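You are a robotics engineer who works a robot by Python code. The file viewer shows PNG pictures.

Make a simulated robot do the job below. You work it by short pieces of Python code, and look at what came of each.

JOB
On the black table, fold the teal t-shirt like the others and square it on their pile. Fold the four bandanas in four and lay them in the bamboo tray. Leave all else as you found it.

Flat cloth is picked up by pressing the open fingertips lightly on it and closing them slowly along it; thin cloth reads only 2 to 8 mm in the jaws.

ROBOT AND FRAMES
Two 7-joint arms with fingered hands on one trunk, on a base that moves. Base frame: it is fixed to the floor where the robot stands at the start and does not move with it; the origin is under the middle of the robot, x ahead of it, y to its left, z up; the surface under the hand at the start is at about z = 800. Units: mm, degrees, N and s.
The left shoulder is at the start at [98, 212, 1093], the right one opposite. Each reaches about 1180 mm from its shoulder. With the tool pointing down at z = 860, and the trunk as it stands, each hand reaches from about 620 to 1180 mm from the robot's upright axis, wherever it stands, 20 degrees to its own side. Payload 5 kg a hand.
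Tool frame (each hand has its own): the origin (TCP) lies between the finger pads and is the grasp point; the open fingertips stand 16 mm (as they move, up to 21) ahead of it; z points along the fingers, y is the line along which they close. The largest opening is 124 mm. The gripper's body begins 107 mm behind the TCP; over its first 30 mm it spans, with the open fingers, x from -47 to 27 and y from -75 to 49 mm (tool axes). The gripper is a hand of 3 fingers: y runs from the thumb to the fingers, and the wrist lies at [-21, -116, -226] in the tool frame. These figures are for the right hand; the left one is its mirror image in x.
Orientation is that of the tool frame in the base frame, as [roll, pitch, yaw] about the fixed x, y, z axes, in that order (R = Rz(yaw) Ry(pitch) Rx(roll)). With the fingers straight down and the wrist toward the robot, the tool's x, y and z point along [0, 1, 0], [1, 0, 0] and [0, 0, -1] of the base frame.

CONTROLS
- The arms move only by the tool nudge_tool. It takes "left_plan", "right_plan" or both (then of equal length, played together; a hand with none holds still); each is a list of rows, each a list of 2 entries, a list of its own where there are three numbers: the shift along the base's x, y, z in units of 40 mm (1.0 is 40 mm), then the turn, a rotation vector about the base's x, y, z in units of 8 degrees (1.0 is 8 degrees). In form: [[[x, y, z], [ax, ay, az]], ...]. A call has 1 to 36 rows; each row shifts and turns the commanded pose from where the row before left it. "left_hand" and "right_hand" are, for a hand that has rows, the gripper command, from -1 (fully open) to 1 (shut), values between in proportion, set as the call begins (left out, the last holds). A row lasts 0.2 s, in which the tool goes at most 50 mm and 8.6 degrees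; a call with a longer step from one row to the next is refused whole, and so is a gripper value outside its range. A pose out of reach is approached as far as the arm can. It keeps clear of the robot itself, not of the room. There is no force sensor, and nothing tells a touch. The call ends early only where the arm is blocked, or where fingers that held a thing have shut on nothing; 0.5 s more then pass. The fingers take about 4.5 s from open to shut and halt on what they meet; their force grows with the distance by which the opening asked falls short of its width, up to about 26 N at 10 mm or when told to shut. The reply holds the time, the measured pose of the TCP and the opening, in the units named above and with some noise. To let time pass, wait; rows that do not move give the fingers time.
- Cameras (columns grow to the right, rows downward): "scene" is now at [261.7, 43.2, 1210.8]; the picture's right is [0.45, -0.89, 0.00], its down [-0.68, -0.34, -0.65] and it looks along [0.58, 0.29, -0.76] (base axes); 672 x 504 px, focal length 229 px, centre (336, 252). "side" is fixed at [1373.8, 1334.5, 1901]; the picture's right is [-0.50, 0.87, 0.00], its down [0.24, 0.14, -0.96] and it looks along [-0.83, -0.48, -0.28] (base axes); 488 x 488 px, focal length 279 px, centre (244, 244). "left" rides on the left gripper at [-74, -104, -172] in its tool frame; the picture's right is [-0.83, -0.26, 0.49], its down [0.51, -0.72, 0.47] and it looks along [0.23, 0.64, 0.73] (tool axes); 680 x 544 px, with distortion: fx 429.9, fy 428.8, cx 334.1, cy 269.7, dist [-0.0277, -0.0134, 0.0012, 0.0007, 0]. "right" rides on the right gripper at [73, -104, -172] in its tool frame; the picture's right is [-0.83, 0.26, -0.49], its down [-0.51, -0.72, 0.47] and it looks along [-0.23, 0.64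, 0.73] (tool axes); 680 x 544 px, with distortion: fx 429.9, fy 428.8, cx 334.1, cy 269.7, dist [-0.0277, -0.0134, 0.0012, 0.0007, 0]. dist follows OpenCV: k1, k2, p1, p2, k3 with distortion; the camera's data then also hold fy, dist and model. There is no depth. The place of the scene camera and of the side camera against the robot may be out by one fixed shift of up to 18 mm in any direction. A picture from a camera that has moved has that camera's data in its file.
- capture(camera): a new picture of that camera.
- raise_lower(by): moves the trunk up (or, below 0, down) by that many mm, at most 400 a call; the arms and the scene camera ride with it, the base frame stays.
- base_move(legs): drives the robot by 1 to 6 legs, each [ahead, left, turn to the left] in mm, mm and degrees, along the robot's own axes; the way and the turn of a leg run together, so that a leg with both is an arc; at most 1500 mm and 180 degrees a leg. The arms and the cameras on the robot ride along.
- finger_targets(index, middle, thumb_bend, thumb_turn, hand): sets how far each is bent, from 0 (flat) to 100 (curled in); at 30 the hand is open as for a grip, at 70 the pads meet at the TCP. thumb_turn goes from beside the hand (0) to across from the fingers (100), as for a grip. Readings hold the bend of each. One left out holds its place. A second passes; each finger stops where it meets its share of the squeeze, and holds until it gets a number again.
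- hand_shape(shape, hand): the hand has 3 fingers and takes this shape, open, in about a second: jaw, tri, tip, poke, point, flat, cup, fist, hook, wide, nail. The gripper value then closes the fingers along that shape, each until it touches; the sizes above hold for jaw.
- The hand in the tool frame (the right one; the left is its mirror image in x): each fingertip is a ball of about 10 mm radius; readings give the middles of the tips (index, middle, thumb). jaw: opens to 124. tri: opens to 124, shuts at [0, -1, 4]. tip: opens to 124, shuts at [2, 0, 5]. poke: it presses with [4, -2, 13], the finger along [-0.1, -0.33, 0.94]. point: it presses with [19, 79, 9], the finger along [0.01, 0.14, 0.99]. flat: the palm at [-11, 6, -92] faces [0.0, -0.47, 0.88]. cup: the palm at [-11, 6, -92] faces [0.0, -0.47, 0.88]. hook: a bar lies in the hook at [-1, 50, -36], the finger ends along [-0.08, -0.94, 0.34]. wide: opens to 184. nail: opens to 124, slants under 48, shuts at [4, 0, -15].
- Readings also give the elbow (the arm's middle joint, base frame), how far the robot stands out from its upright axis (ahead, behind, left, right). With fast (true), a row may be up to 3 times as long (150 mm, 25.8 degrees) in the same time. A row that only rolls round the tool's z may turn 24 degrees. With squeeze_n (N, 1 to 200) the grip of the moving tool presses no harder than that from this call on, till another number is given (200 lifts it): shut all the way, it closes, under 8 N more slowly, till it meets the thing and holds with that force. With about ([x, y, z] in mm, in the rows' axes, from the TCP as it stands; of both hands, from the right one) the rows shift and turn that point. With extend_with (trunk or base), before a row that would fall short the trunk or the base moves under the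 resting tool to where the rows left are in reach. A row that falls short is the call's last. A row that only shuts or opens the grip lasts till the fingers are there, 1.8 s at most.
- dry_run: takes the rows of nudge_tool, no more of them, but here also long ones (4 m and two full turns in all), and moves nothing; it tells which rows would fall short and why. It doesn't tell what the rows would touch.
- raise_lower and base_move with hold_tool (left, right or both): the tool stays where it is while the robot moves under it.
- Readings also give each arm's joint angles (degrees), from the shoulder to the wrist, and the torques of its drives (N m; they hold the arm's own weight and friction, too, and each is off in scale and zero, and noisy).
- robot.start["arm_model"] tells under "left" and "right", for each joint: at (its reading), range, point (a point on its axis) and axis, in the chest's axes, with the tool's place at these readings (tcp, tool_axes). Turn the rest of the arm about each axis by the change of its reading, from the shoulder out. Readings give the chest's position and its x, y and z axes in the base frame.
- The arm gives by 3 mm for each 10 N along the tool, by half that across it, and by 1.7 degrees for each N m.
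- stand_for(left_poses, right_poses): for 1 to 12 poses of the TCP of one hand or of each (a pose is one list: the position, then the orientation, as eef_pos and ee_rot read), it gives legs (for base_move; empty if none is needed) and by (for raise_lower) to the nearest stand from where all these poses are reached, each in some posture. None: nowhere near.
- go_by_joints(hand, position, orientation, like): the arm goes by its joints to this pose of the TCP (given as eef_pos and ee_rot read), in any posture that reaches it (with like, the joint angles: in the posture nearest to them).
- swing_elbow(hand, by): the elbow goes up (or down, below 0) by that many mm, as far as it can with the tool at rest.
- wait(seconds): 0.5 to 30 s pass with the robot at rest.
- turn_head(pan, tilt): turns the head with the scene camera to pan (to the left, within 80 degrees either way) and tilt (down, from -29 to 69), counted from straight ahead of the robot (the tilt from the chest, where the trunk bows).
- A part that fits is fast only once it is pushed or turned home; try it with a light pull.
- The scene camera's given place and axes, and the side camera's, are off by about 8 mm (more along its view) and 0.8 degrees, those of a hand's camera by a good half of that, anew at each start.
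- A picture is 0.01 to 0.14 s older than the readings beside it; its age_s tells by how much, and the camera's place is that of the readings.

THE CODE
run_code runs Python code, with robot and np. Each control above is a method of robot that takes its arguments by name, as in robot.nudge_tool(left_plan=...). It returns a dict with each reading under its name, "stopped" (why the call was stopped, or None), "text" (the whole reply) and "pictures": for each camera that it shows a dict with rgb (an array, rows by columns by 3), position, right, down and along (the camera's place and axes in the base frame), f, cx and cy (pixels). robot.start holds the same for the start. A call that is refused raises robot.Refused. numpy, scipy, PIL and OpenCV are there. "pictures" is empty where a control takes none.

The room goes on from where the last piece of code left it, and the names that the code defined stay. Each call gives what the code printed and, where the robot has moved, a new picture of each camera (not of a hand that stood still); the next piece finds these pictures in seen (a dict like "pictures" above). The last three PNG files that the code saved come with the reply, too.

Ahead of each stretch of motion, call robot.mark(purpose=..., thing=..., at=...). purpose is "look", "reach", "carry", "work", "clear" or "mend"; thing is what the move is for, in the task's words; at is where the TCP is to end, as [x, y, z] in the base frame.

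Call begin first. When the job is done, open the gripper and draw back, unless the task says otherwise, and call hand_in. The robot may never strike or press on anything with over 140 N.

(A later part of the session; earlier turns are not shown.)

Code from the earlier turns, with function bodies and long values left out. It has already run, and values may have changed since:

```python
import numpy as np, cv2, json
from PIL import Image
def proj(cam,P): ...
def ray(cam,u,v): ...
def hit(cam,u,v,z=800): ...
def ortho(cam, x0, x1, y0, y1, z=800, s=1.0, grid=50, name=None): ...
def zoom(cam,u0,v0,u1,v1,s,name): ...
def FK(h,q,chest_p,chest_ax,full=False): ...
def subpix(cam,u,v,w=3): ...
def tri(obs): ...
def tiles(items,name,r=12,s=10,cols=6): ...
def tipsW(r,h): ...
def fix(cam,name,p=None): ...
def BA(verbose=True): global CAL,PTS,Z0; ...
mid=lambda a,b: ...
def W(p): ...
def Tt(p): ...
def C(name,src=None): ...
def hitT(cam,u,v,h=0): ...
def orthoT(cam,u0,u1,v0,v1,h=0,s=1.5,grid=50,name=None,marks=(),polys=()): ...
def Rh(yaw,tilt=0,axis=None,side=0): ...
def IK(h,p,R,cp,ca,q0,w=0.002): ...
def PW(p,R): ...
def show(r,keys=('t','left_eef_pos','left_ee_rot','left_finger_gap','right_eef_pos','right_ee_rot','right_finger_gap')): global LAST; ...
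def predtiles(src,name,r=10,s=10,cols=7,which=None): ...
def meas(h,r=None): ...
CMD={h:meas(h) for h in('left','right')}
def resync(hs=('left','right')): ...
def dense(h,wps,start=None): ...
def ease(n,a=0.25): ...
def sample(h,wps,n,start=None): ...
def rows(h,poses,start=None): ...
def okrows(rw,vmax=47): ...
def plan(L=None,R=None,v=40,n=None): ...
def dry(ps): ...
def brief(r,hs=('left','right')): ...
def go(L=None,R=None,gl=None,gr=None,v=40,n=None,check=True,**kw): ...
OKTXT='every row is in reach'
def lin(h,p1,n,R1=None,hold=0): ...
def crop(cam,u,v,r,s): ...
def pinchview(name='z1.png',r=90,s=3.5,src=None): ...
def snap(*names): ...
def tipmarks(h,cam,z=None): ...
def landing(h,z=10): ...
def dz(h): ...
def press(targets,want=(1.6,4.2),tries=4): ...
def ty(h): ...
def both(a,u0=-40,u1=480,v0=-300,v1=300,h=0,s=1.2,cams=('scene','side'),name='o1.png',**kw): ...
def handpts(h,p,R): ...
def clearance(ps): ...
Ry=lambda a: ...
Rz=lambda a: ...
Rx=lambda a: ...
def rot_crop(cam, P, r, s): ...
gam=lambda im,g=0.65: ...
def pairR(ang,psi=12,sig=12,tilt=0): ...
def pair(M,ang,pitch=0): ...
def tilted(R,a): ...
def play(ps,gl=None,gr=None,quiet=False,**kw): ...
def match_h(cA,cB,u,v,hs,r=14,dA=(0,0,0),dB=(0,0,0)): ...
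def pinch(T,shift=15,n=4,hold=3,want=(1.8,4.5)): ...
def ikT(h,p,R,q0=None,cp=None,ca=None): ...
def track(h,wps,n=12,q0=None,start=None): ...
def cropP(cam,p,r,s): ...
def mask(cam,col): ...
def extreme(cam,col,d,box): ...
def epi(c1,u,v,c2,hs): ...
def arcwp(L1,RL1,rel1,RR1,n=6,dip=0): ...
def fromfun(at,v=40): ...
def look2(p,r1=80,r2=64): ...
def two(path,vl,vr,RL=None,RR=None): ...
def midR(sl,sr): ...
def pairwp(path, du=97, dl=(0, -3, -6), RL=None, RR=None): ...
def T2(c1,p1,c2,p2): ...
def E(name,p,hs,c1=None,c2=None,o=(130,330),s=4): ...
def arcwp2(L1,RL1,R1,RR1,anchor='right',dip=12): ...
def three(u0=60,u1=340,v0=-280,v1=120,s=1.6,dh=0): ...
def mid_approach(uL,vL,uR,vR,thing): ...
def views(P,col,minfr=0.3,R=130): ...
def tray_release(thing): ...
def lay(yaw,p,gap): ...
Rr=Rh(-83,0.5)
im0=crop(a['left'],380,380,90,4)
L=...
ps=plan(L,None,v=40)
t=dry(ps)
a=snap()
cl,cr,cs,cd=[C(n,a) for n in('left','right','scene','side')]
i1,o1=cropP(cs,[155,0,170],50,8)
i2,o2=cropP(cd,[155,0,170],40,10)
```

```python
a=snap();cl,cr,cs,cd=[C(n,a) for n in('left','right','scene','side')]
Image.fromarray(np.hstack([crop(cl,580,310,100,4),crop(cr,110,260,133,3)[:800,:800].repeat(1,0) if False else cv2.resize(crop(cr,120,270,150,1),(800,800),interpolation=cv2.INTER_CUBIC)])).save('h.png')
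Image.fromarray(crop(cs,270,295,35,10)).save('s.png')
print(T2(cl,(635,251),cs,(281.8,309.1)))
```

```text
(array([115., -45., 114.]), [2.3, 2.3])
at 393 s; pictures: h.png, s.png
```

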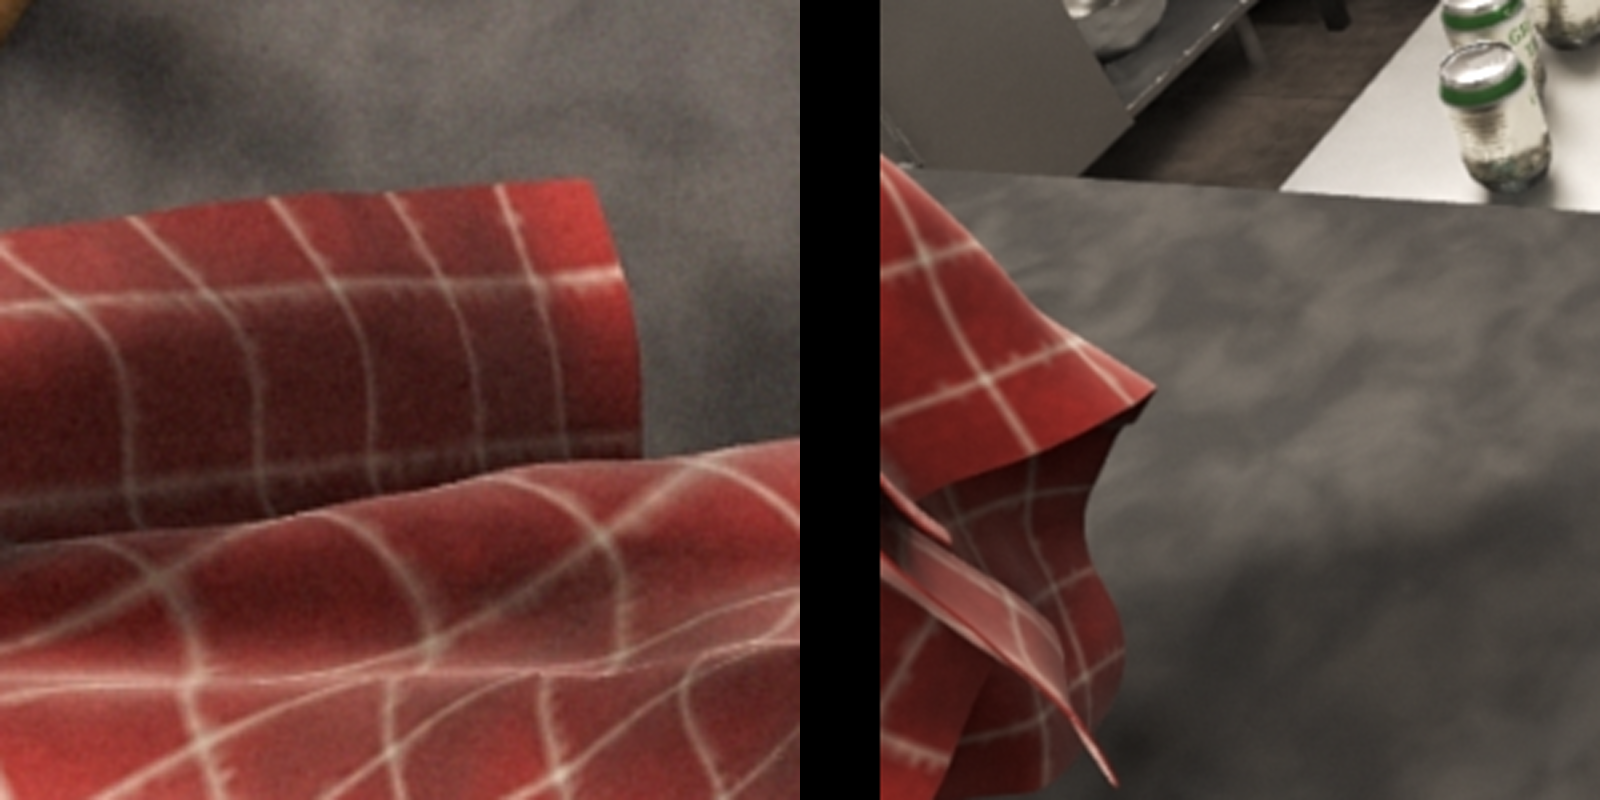

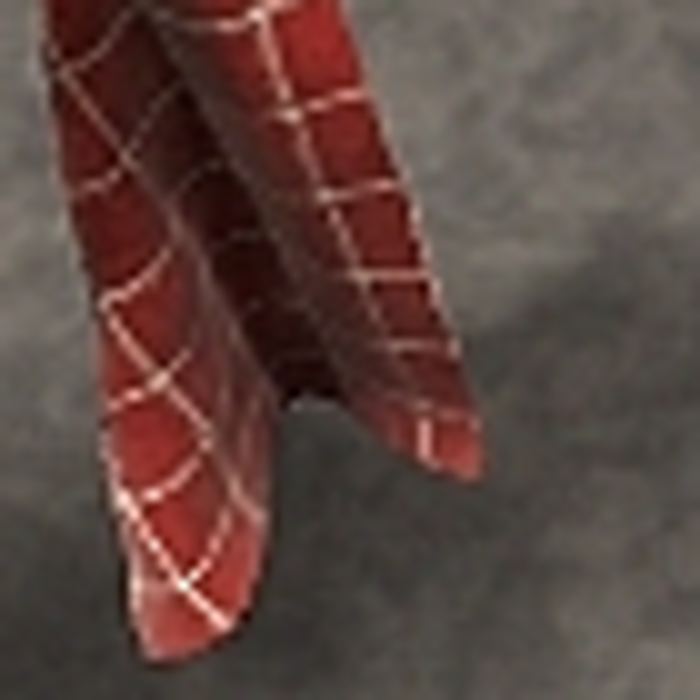

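```python
X,e=tri([(cl,628,255),(cs,283,307.5),(cr,89.3,414.8)]);print('F',Tt(X).round(0),np.round(e,1))
print('F lr',T2(cl,(628,255),cr,(89.3,414.8)))
print('bottom l1',T2(cl,(635.3,278),cs,(278,306.5)),'edge l2',T2(cl,(577,258),cs,(280.8,295)))
print('N',[(h,P,proj(cs,W(np.array(P))).round(0)) for h,q,P in epi(cr,103.9,265.5,cl,(100,120,140))])
```

```text
F [124. -47. 111.] [3.8 1.1 2.8]
F lr (array([124., -47., 110.]), [3.3, 3.3])
bottom l1 (array([130., -32., 107.]), [1.4, 1.4]) edge l2 (array([129., -47., 161.]), [1.4, 1.4])
N [(100, [243.0, 35.0, 100.0], array([263., 280.])), (120, [228.0, 11.0, 120.0], array([268., 279.])), (140, [212.0, -13.0, 140.0], array([274., 278.]))]
at 393 s; pictures: none, as the robot has not moved
```

```python
Rg=Rh(-18,0,side=45)
robot.mark(purpose='reach',thing='red bandana, hanging corner',at=list(W(np.array([132,-34,131.]))))
r=go(None,[(np.array([125,-125,140.]),Rh(-12,0,side=43)),(np.array([119,-75,135.]),Rg)],v=28)
a=snap('left','right','scene');cl2,cr2=C('left',a),C('right',a)
Image.fromarray(np.hstack([crop(cl2,590,250,90,4),crop(cr2,290,360,90,4)])).save('h.png')
```

```text
t395.4 right T [119.8 -73.9 135.3] dev [0.8 1.1 0.3] [-0.2 -0.2 -0.4] gap 34.4 bend [59.0, 59.0, 59.0, 100.0] tips [[148.8, -73.2, 137.9], [143.2, -89.3, 121.3], [95.1, -63.2, 133.1]] q [64, 38, -76, 128, 5, -69, 122] elb [-131. -635.  236.]
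at 395 s; pictures: scene, right, side, h.png
```

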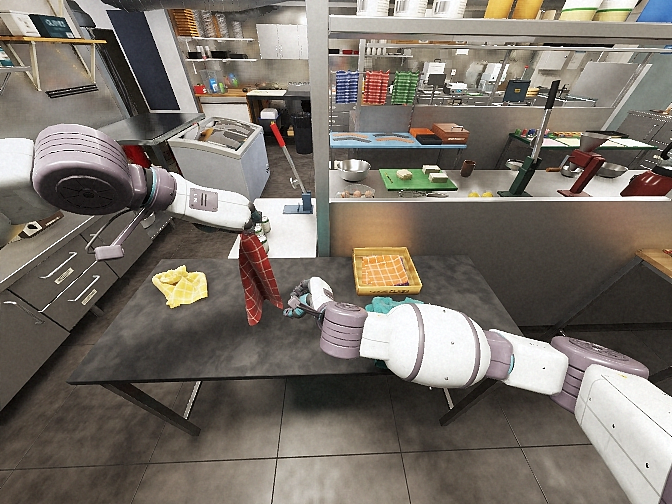

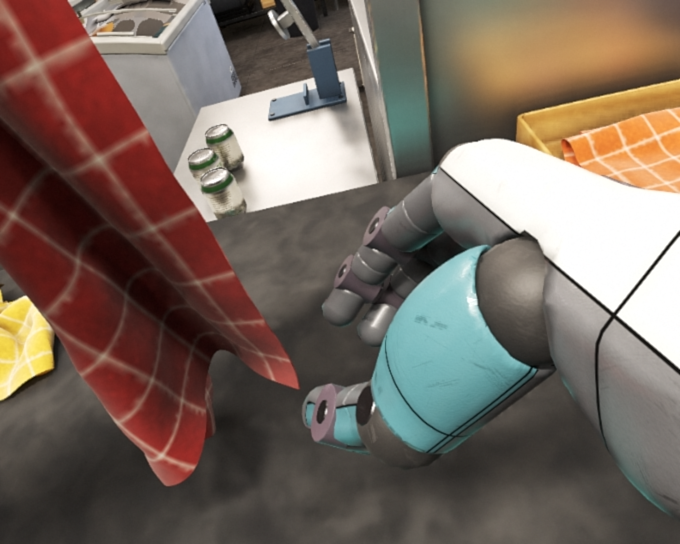

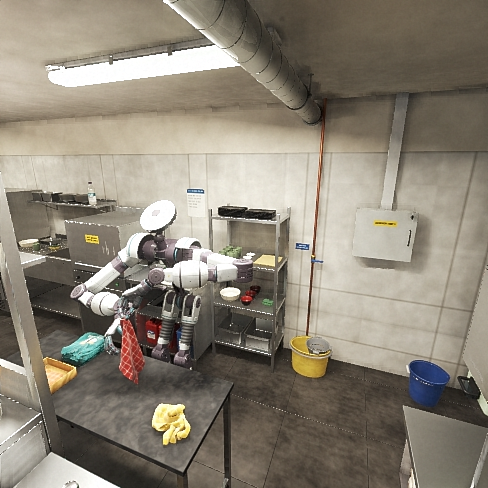

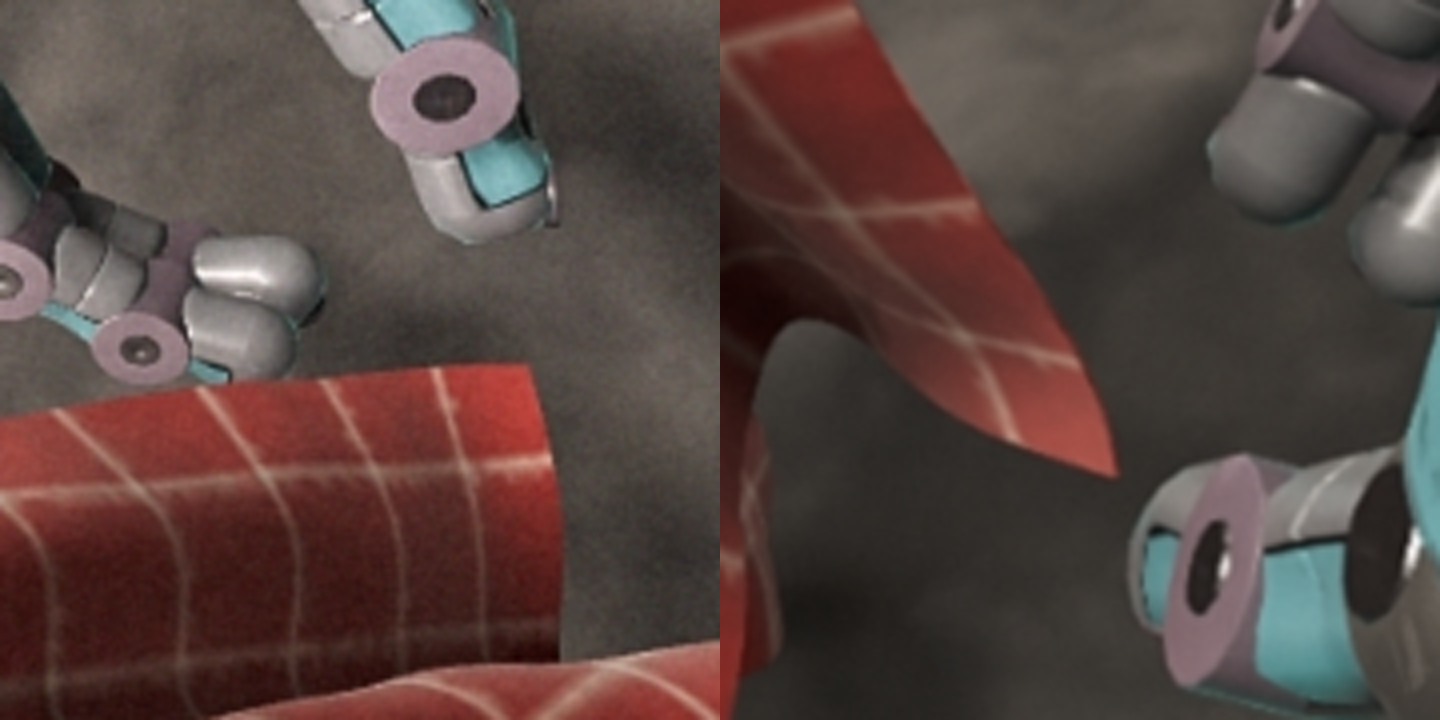

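```python
print('tip RR',T2(cr,(89.3,414.8),cr2,(299.5,389.5)),'LR',T2(cl2,(632,251.3),cr2,(299.5,389.5)))
G,e=T2(cl2,(616,276),cr2,(263,355));print('cross',G,e)
Rg=CMD['right'][1]
tip,_=T2(cl2,(632,251.3),cr2,(299.5,389.5))
P=tip+0.88*(G-tip)-4*Rg[:,2]+[0,0,2];print(P)
assert np.linalg.norm(P-[132,-34,131])<14
r=go(None,[(P,None)],v=15,quiet=True)
r=play({'right':lin('right',CMD['right'][0],1,hold=3)},None,1)
a=snap('left','right');cl2,cr2=C('left',a),C('right',a)
Image.fromarray(np.hstack([crop(cl2,590,270,90,4),crop(cr2,310,360,90,4)])).save('h.png')
```

```text
tip RR (array([128., -41., 104.]), [1.0, 1.0]) LR (array([116., -45., 116.]), [2.7, 2.7])
cross [129. -31. 134.] [2.4, 2.4]
[126.56596795 -35.36999405 136.66842712]
t399.1 right T [127.  -33.7 136.4] dev [ 0.4  1.7 -0.3] [-0.2 -0.2 -0.4] gap 0.0 bend [67.0, 72.0, 70.0, 100.0] tips [[136.7, -27.7, 136.1], [125.6, -41.3, 122.0], [116.9, -28.3, 131.1]] q [65, 33, -76, 125, 4, -72, 122] elb [-110. -597.  224.]
at 400 s; pictures: scene, right, side, h.png
```

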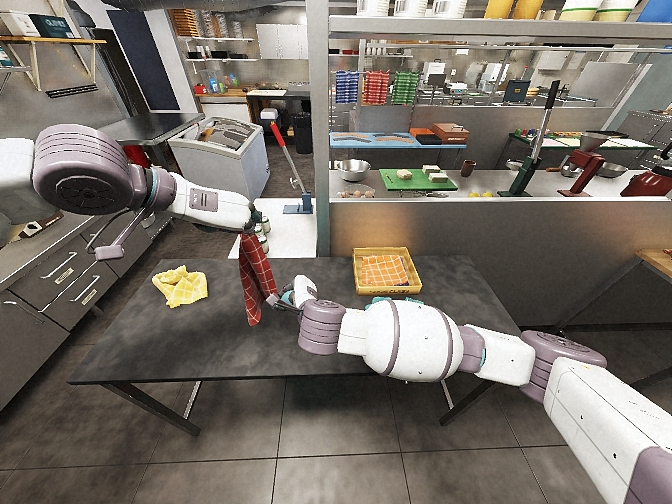

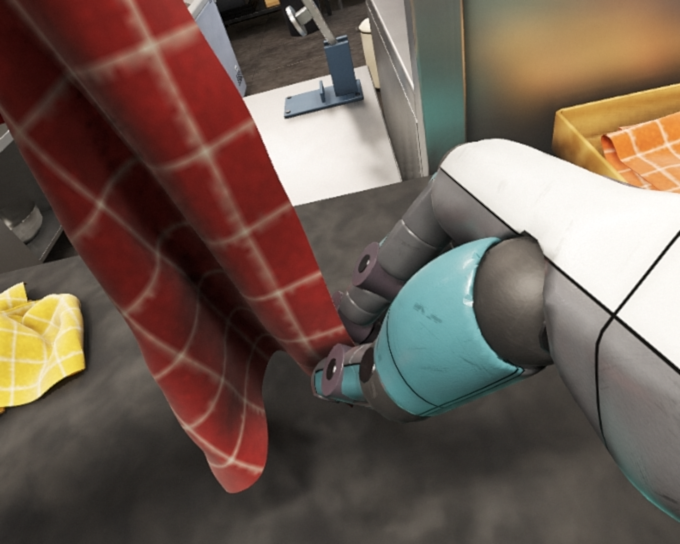

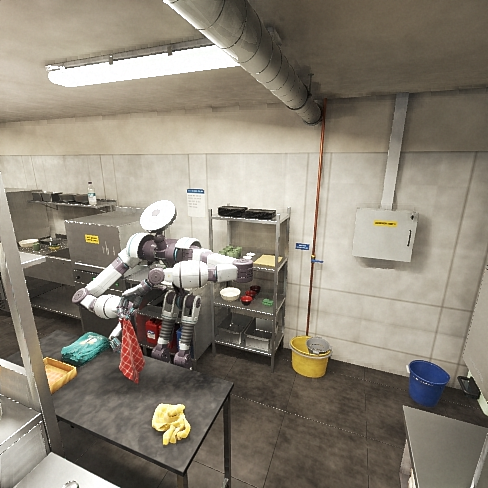

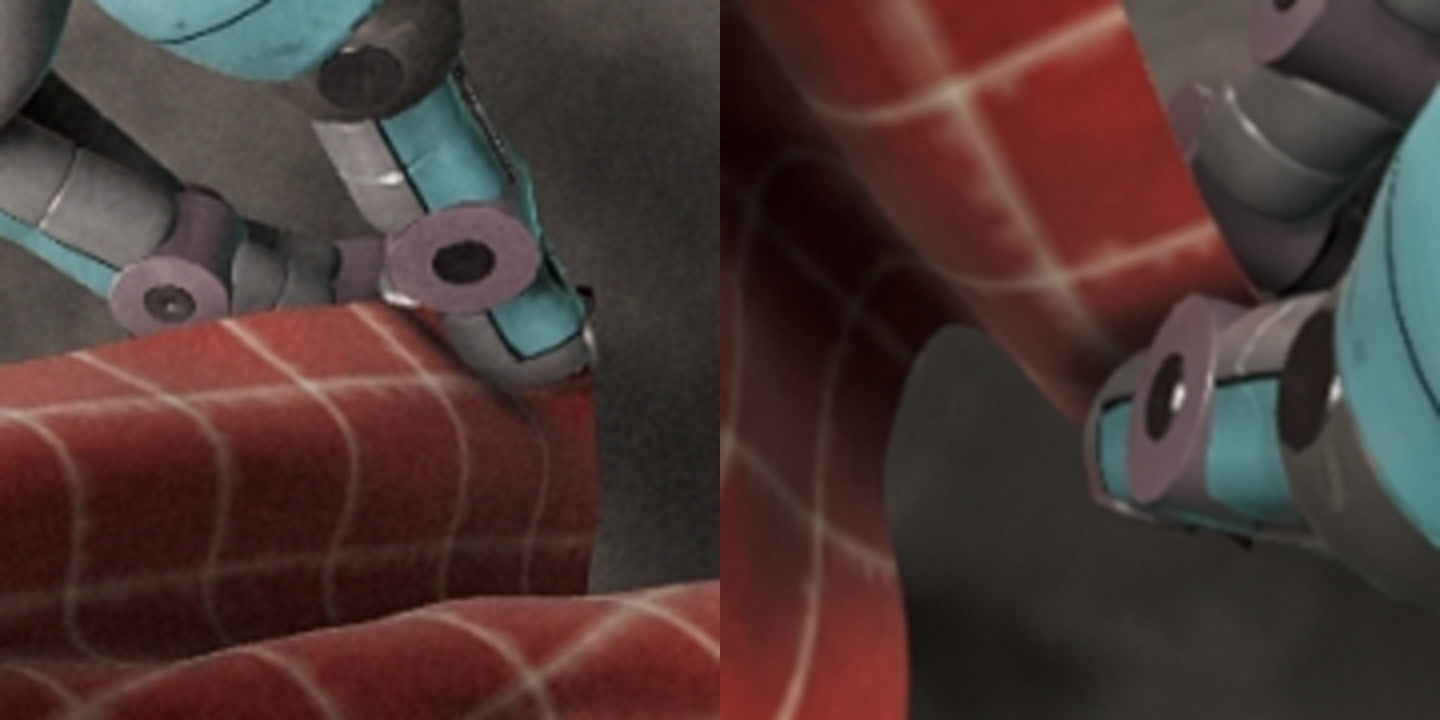

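```python
ps=fromfun(arcwp2([120,40,318],Rh(-15,0,side=5),[120,-196,322],Rh(10,0,side=-10),anchor='left'),v=40)
print(len(ps['left']),clearance(ps));t=dry(ps);assert t.lower().startswith(OKTXT),t
robot.mark(purpose='work',thing='spread the red bandana',at=list(W(np.array([120,-196,322.]))))
r=play(ps)
a=snap()
print(look2([115,-70,180],100,64))
```

```text
12 [105, 107, 107, 105, 105, 106, 109, 99, 81, 64, 53, 48]
t402.6 left T [120.4  40.6 318.3] dev [0.4 0.6 0.3] [ 0.2 -0.3 -0.1] gap 0.0 bend [70.0, 72.0, 70.0, 100.0] tips [[125.3, 35.7, 312.6], [125.5, 54.7, 315.4], [108.9, 44.4, 314.4]] q [116, 64, -93, 134, 60, -73, 58] elb [-183.  471.  540.]
t402.6 right T [ 120.5 -194.8  321.9] dev [ 0.5  1.2 -0.1] [-0.1 -0.1 -0.3] gap 0.0 bend [67.0, 72.0, 70.0, 100.0] tips [[126.3, -186.1, 315.0], [122.6, -209.4, 320.3], [109.4, -197.7, 316.5]] q [103, 38, -78, 130, 52, -101, 72] elb [ -19. -632.  473.]
((187, 195), (58, 275))
at 404 s; pictures: scene, right, left, side, s.png
```

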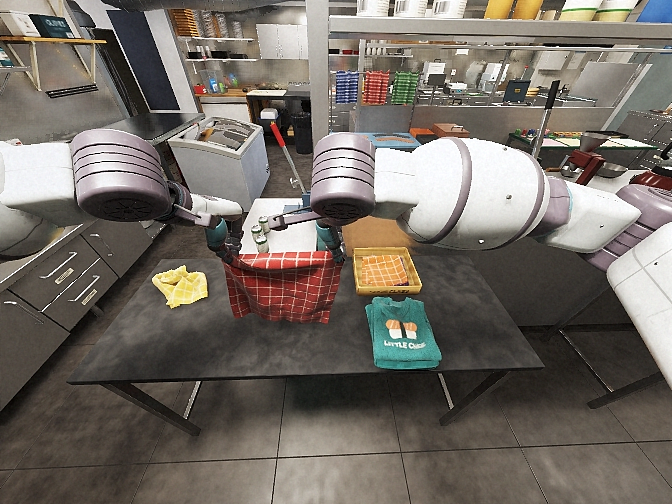

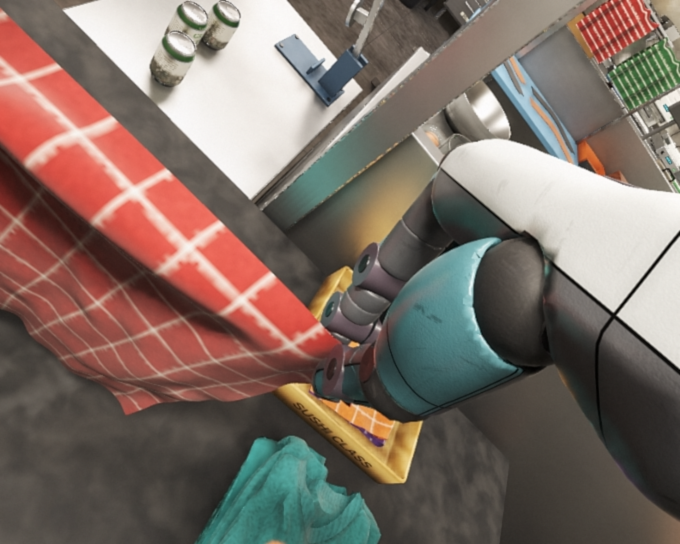

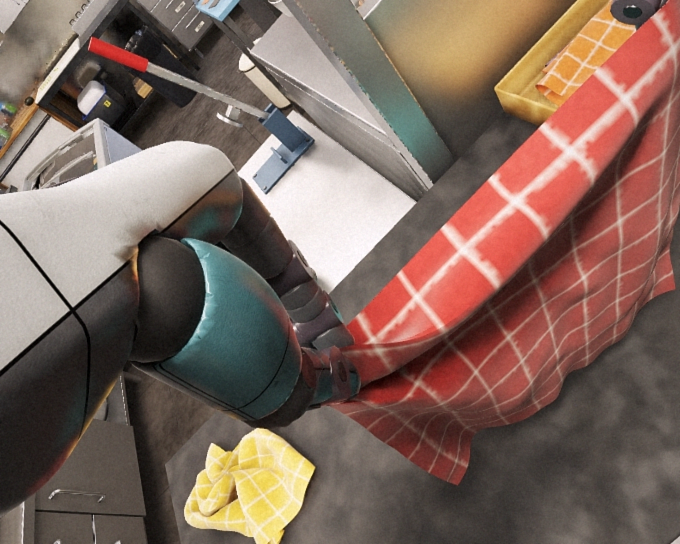

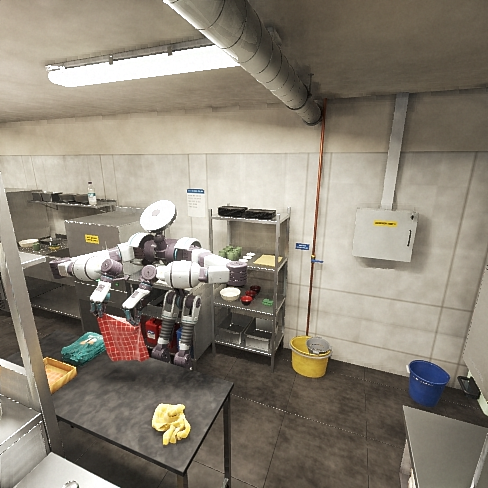

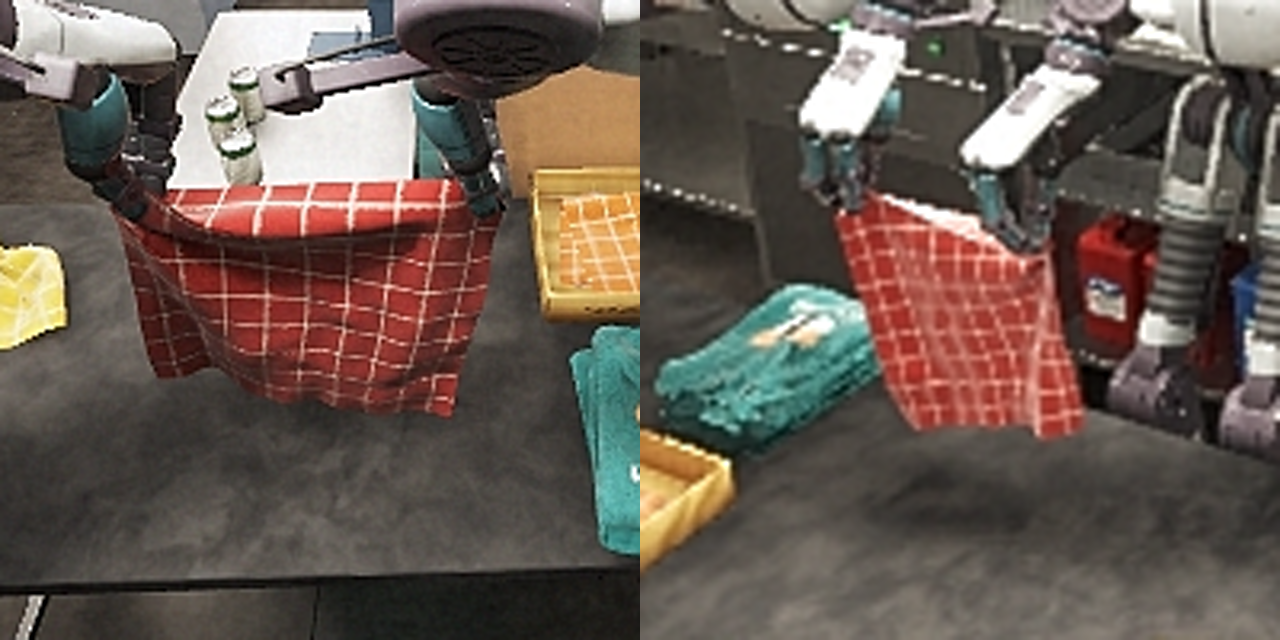

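```python
path=[(128,272),(190,246),(255,192),(322,128)]
L=[(np.array([u-4,44,h-30.]),None) for u,h in path];R=[(np.array([u,-198,h+0.]),None) for u,h in path]
robot.mark(purpose='work',thing='lay the red bandana flat',at=list(W(R[-1][0])))
ps=plan(L,R,v=32);print(clearance(ps))
r=go(L,R,v=32)
a=snap();three()
print(look2([220,-70,50],70,50))
```

```text
[49, 51, 53, 55, 59, 58, 57, 56, 56, 56, 56, 56, 56, 57, 57]
t408.0 left T [317.7  44.3  98. ] dev [-0.3  0.3  0. ] [ 0.3 -0.3 -0.1] gap 0.0 bend [70.0, 72.0, 70.0, 100.0] tips [[322.6, 39.4, 92.3], [322.8, 58.4, 95.1], [306.2, 48.1, 94.1]] q [100, 48, -100, 99, 47, -51, 52] elb [-80. 388. 450.]
t408.0 right T [ 322.8 -196.6  127.4] dev [ 0.8  1.4 -0.6] [-0.1 -0.1 -0.3] gap 0.0 bend [67.0, 72.0, 70.0, 100.0] tips [[328.7, -187.9, 120.5], [324.9, -211.2, 125.8], [311.8, -199.5, 122.0]] q [93, 31, -86, 97, 38, -74, 59] elb [  -7. -585.  390.]
((225, 224), (60, 323))
at 408 s; pictures: scene, right, left, side, o1.png, s.png
```

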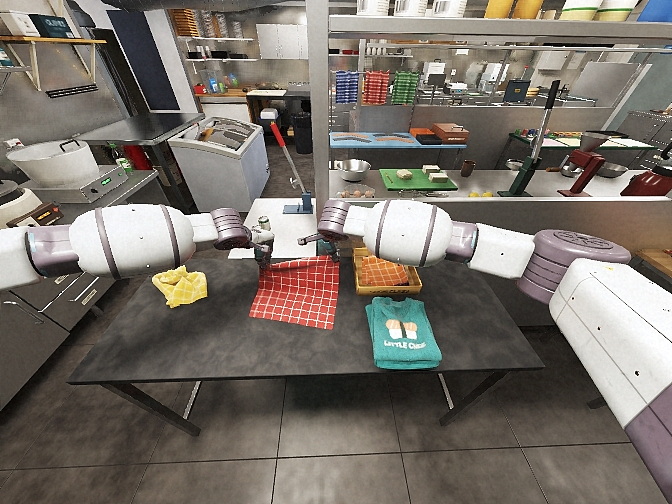

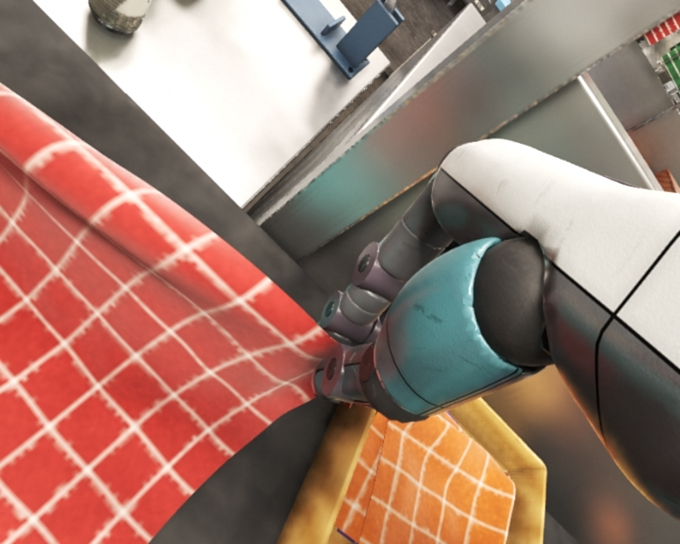

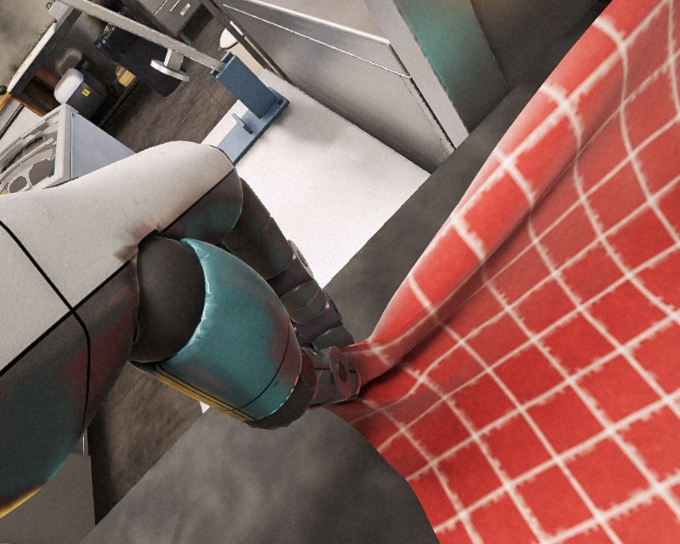

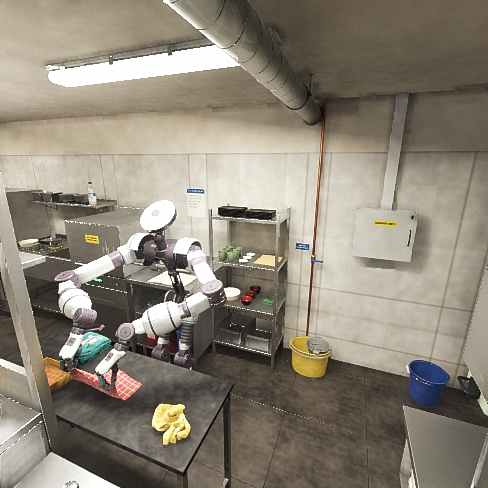

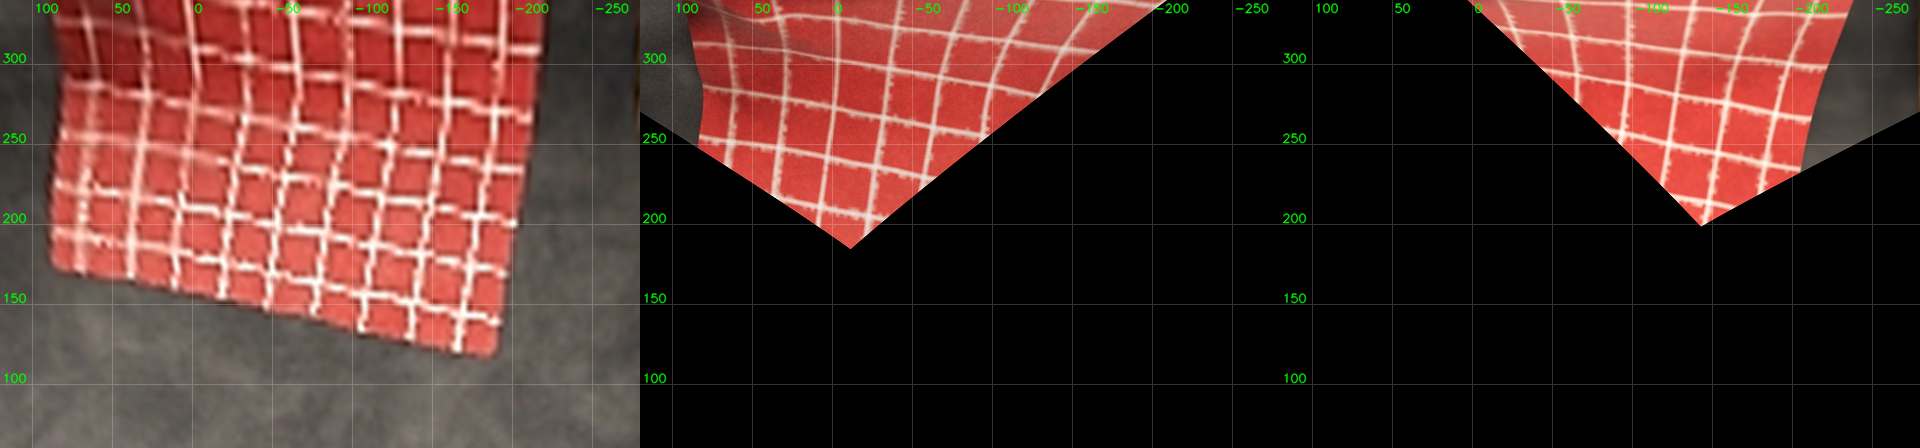

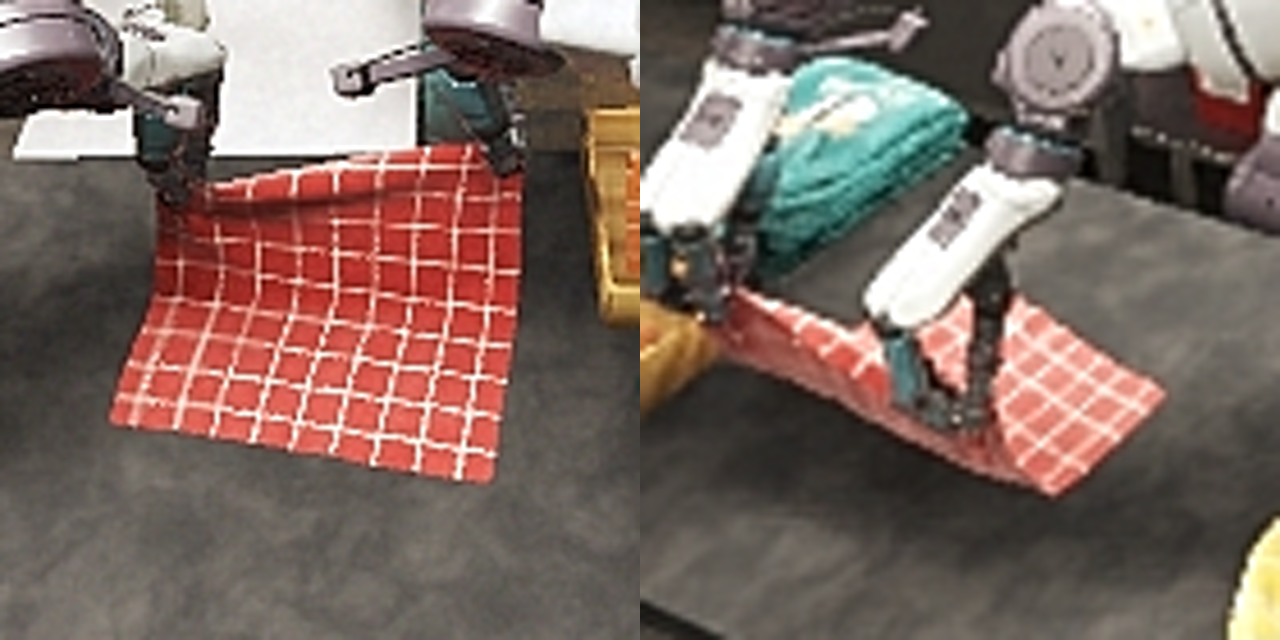

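```python
def cframe(cL,cR):
    cL=np.array(cL,float);cR=np.array(cR,float);er=(cR-cL)/np.linalg.norm(cR-cL);ea=np.array([-er[1],er[0]])
    return (lambda a,r,h: np.r_[cL+a*ea+r*er,h]),np.degrees(np.arctan2(ea[1],ea[0]))
cf,ang=cframe((172,88),(116,-189));print(ang)
L=[(cf(158,20,82),Rh(-18,0,side=4)),(cf(131,23,55),Rh(-20,2,side=2)),(cf(101,24,35),Rh(-22,4)),(cf(76,24,24),Rh(-22,4))]
R=[(cf(171,260,113),Rh(6,4,side=-10)),(cf(135,264,78),Rh(4,10,side=-10)),(cf(88,266,48),Rh(3,16,side=-10)),(cf(44,266,32),Rh(3,20,side=-10))]
ps=plan(L,R,v=26);print(len(ps['left']),clearance(ps),[int(np.linalg.norm(l[0]-r_[0])) for l,r_ in zip(ps['left'],ps['right'])]);t=dry(ps);assert t.lower().startswith(OKTXT),t
robot.mark(purpose='work',thing='fold the red bandana in half',at=list(W(R[-1][0])))
r=play(ps)
a=snap();three(80,360,-260,140)
print(look2([210,-60,30],70,40))
```

```text
-11.429215673329946
10 [56, 57, 63, 68, 74, 83, 93, 101, 107, 110] [242, 241, 243, 242, 242, 242, 242, 243, 243, 244]
t410.6 left T [241.3  49.6  24.4] dev [-0.4  0.2  0.4] [0.2 0.1 0.2] gap 0.0 bend [70.0, 72.0, 70.0, 100.0] tips [[245.7, 43.5, 19.4], [247.7, 63.1, 19.1], [230.4, 54.3, 19.7]] q [91, 55, -100, 106, 37, -38, 54] elb [-137.  429.  412.]
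t410.6 right T [ 162.8 -180.    32.9] dev [0.4 1.4 0.9] [-0.1 -0.4 -0. ] gap 0.0 bend [67.0, 72.0, 70.0, 100.0] tips [[171.6, -171.9, 28.9], [163.8, -194.7, 31.2], [154.1, -181.4, 23.9]] q [78, 34, -97, 118, -3, -90, 89] elb [ -65. -604.  289.]
((223, 230), (73, 335))
at 411 s; pictures: scene, right, left, side, o1.png, s.png
```

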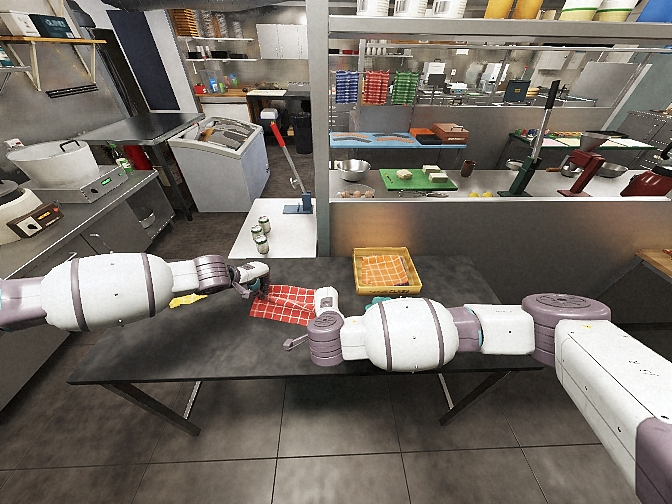

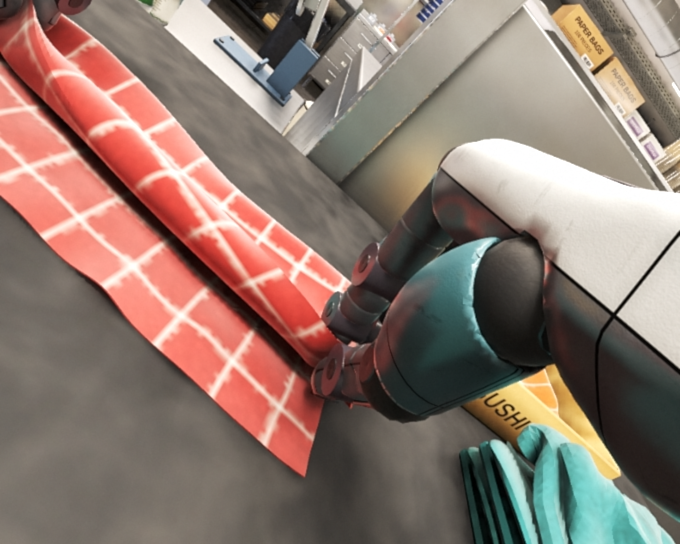

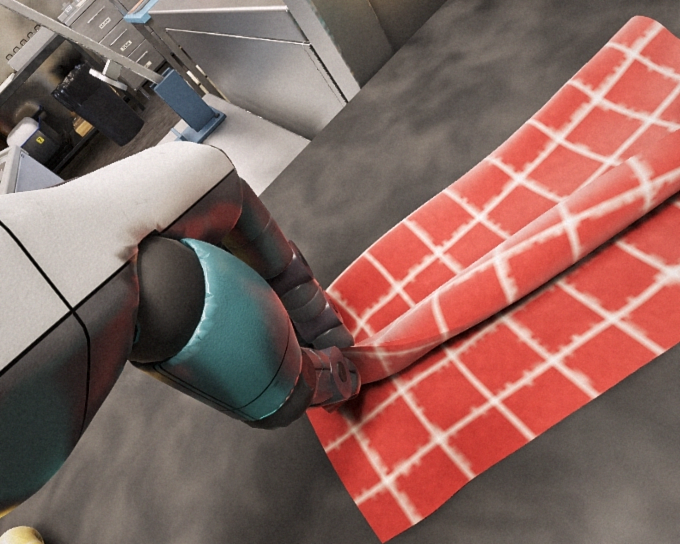

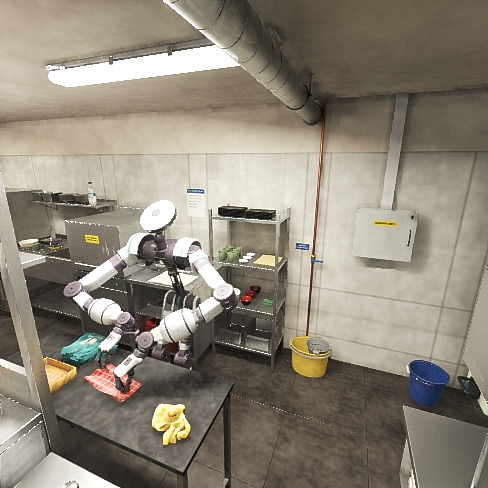

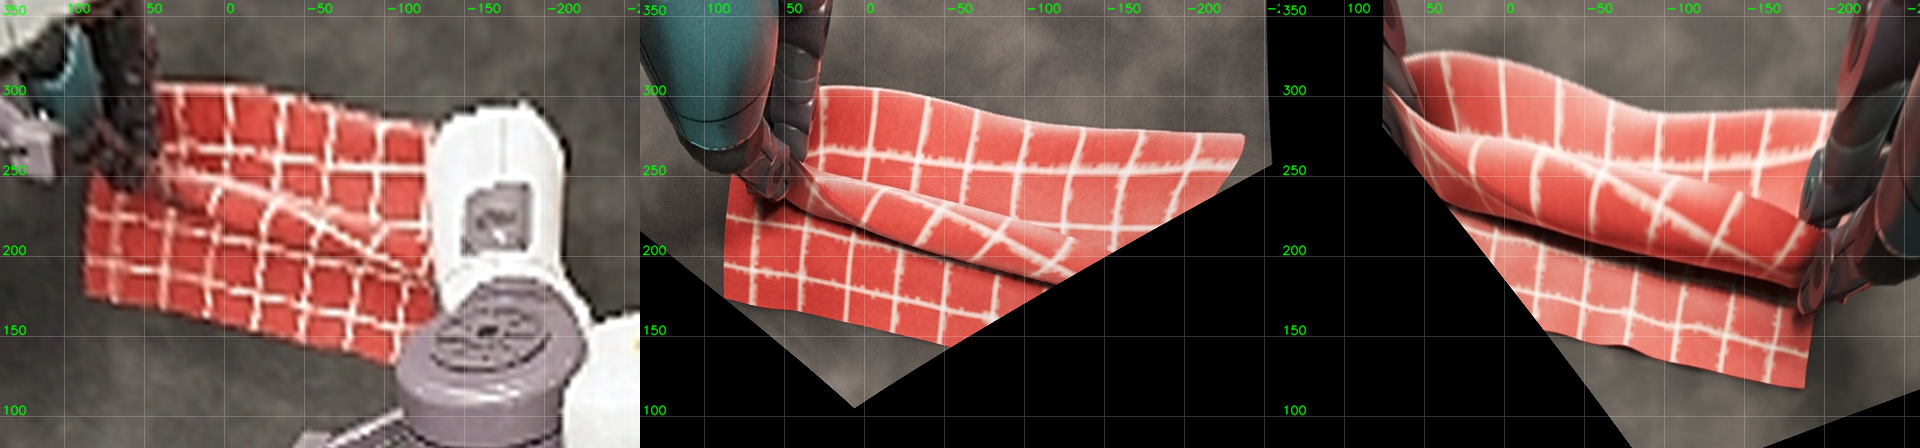

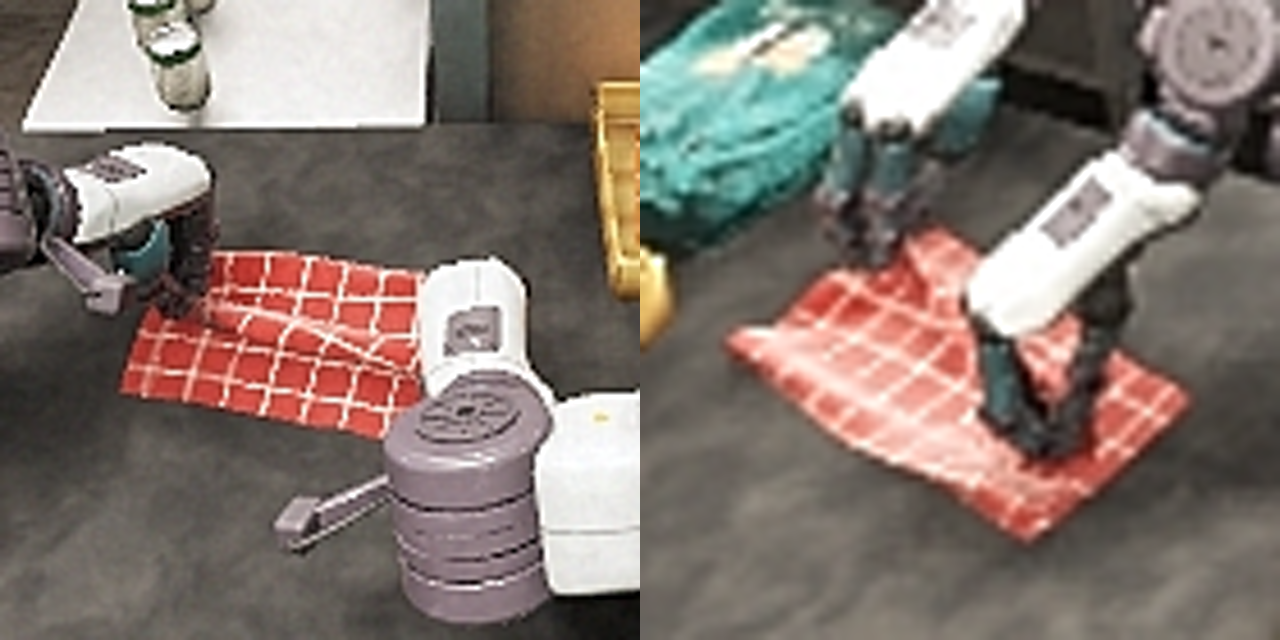

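```python
r=go(None,[(cf(28,265,32),None)],v=12,quiet=True)
robot.mark(purpose='clear',thing='red bandana, first fold',at=list(W(cf(-30,5,85))))
pl=CMD['left'][0]
ps={'left':lin('left',pl,1,hold=2)}
ps['left']+=[(cf(a_,r_,h_),CMD['left'][1]) for a_,r_,h_ in((68,24,21),(55,24,19),(40,23,18),(25,22,18),(10,21,19),(-5,20,24),(-18,15,42),(-26,8,66),(-30,4,82),(-30,2,88))]
r=play(ps,0.74,None)
a=snap();three(80,360,-260,140,dh=3)
print(look2([210,-60,30],70,40))
```

```text
t415.0 left T [141.3  92.8  88.3] dev [-0.9  0.8  0.3] [ 0.2 -0.1 -0.2] gap 17.4 bend [65.0, 64.0, 64.0, 100.0] tips [[155.4, 79.0, 85.0], [163.9, 101.1, 85.0], [124.3, 100.4, 84.0]] q [93, 70, -99, 123, 37, -42, 53] elb [-232.  491.  449.]
((223, 230), (73, 335))
at 415 s; pictures: scene, right, left, side, o1.png, s.png
```

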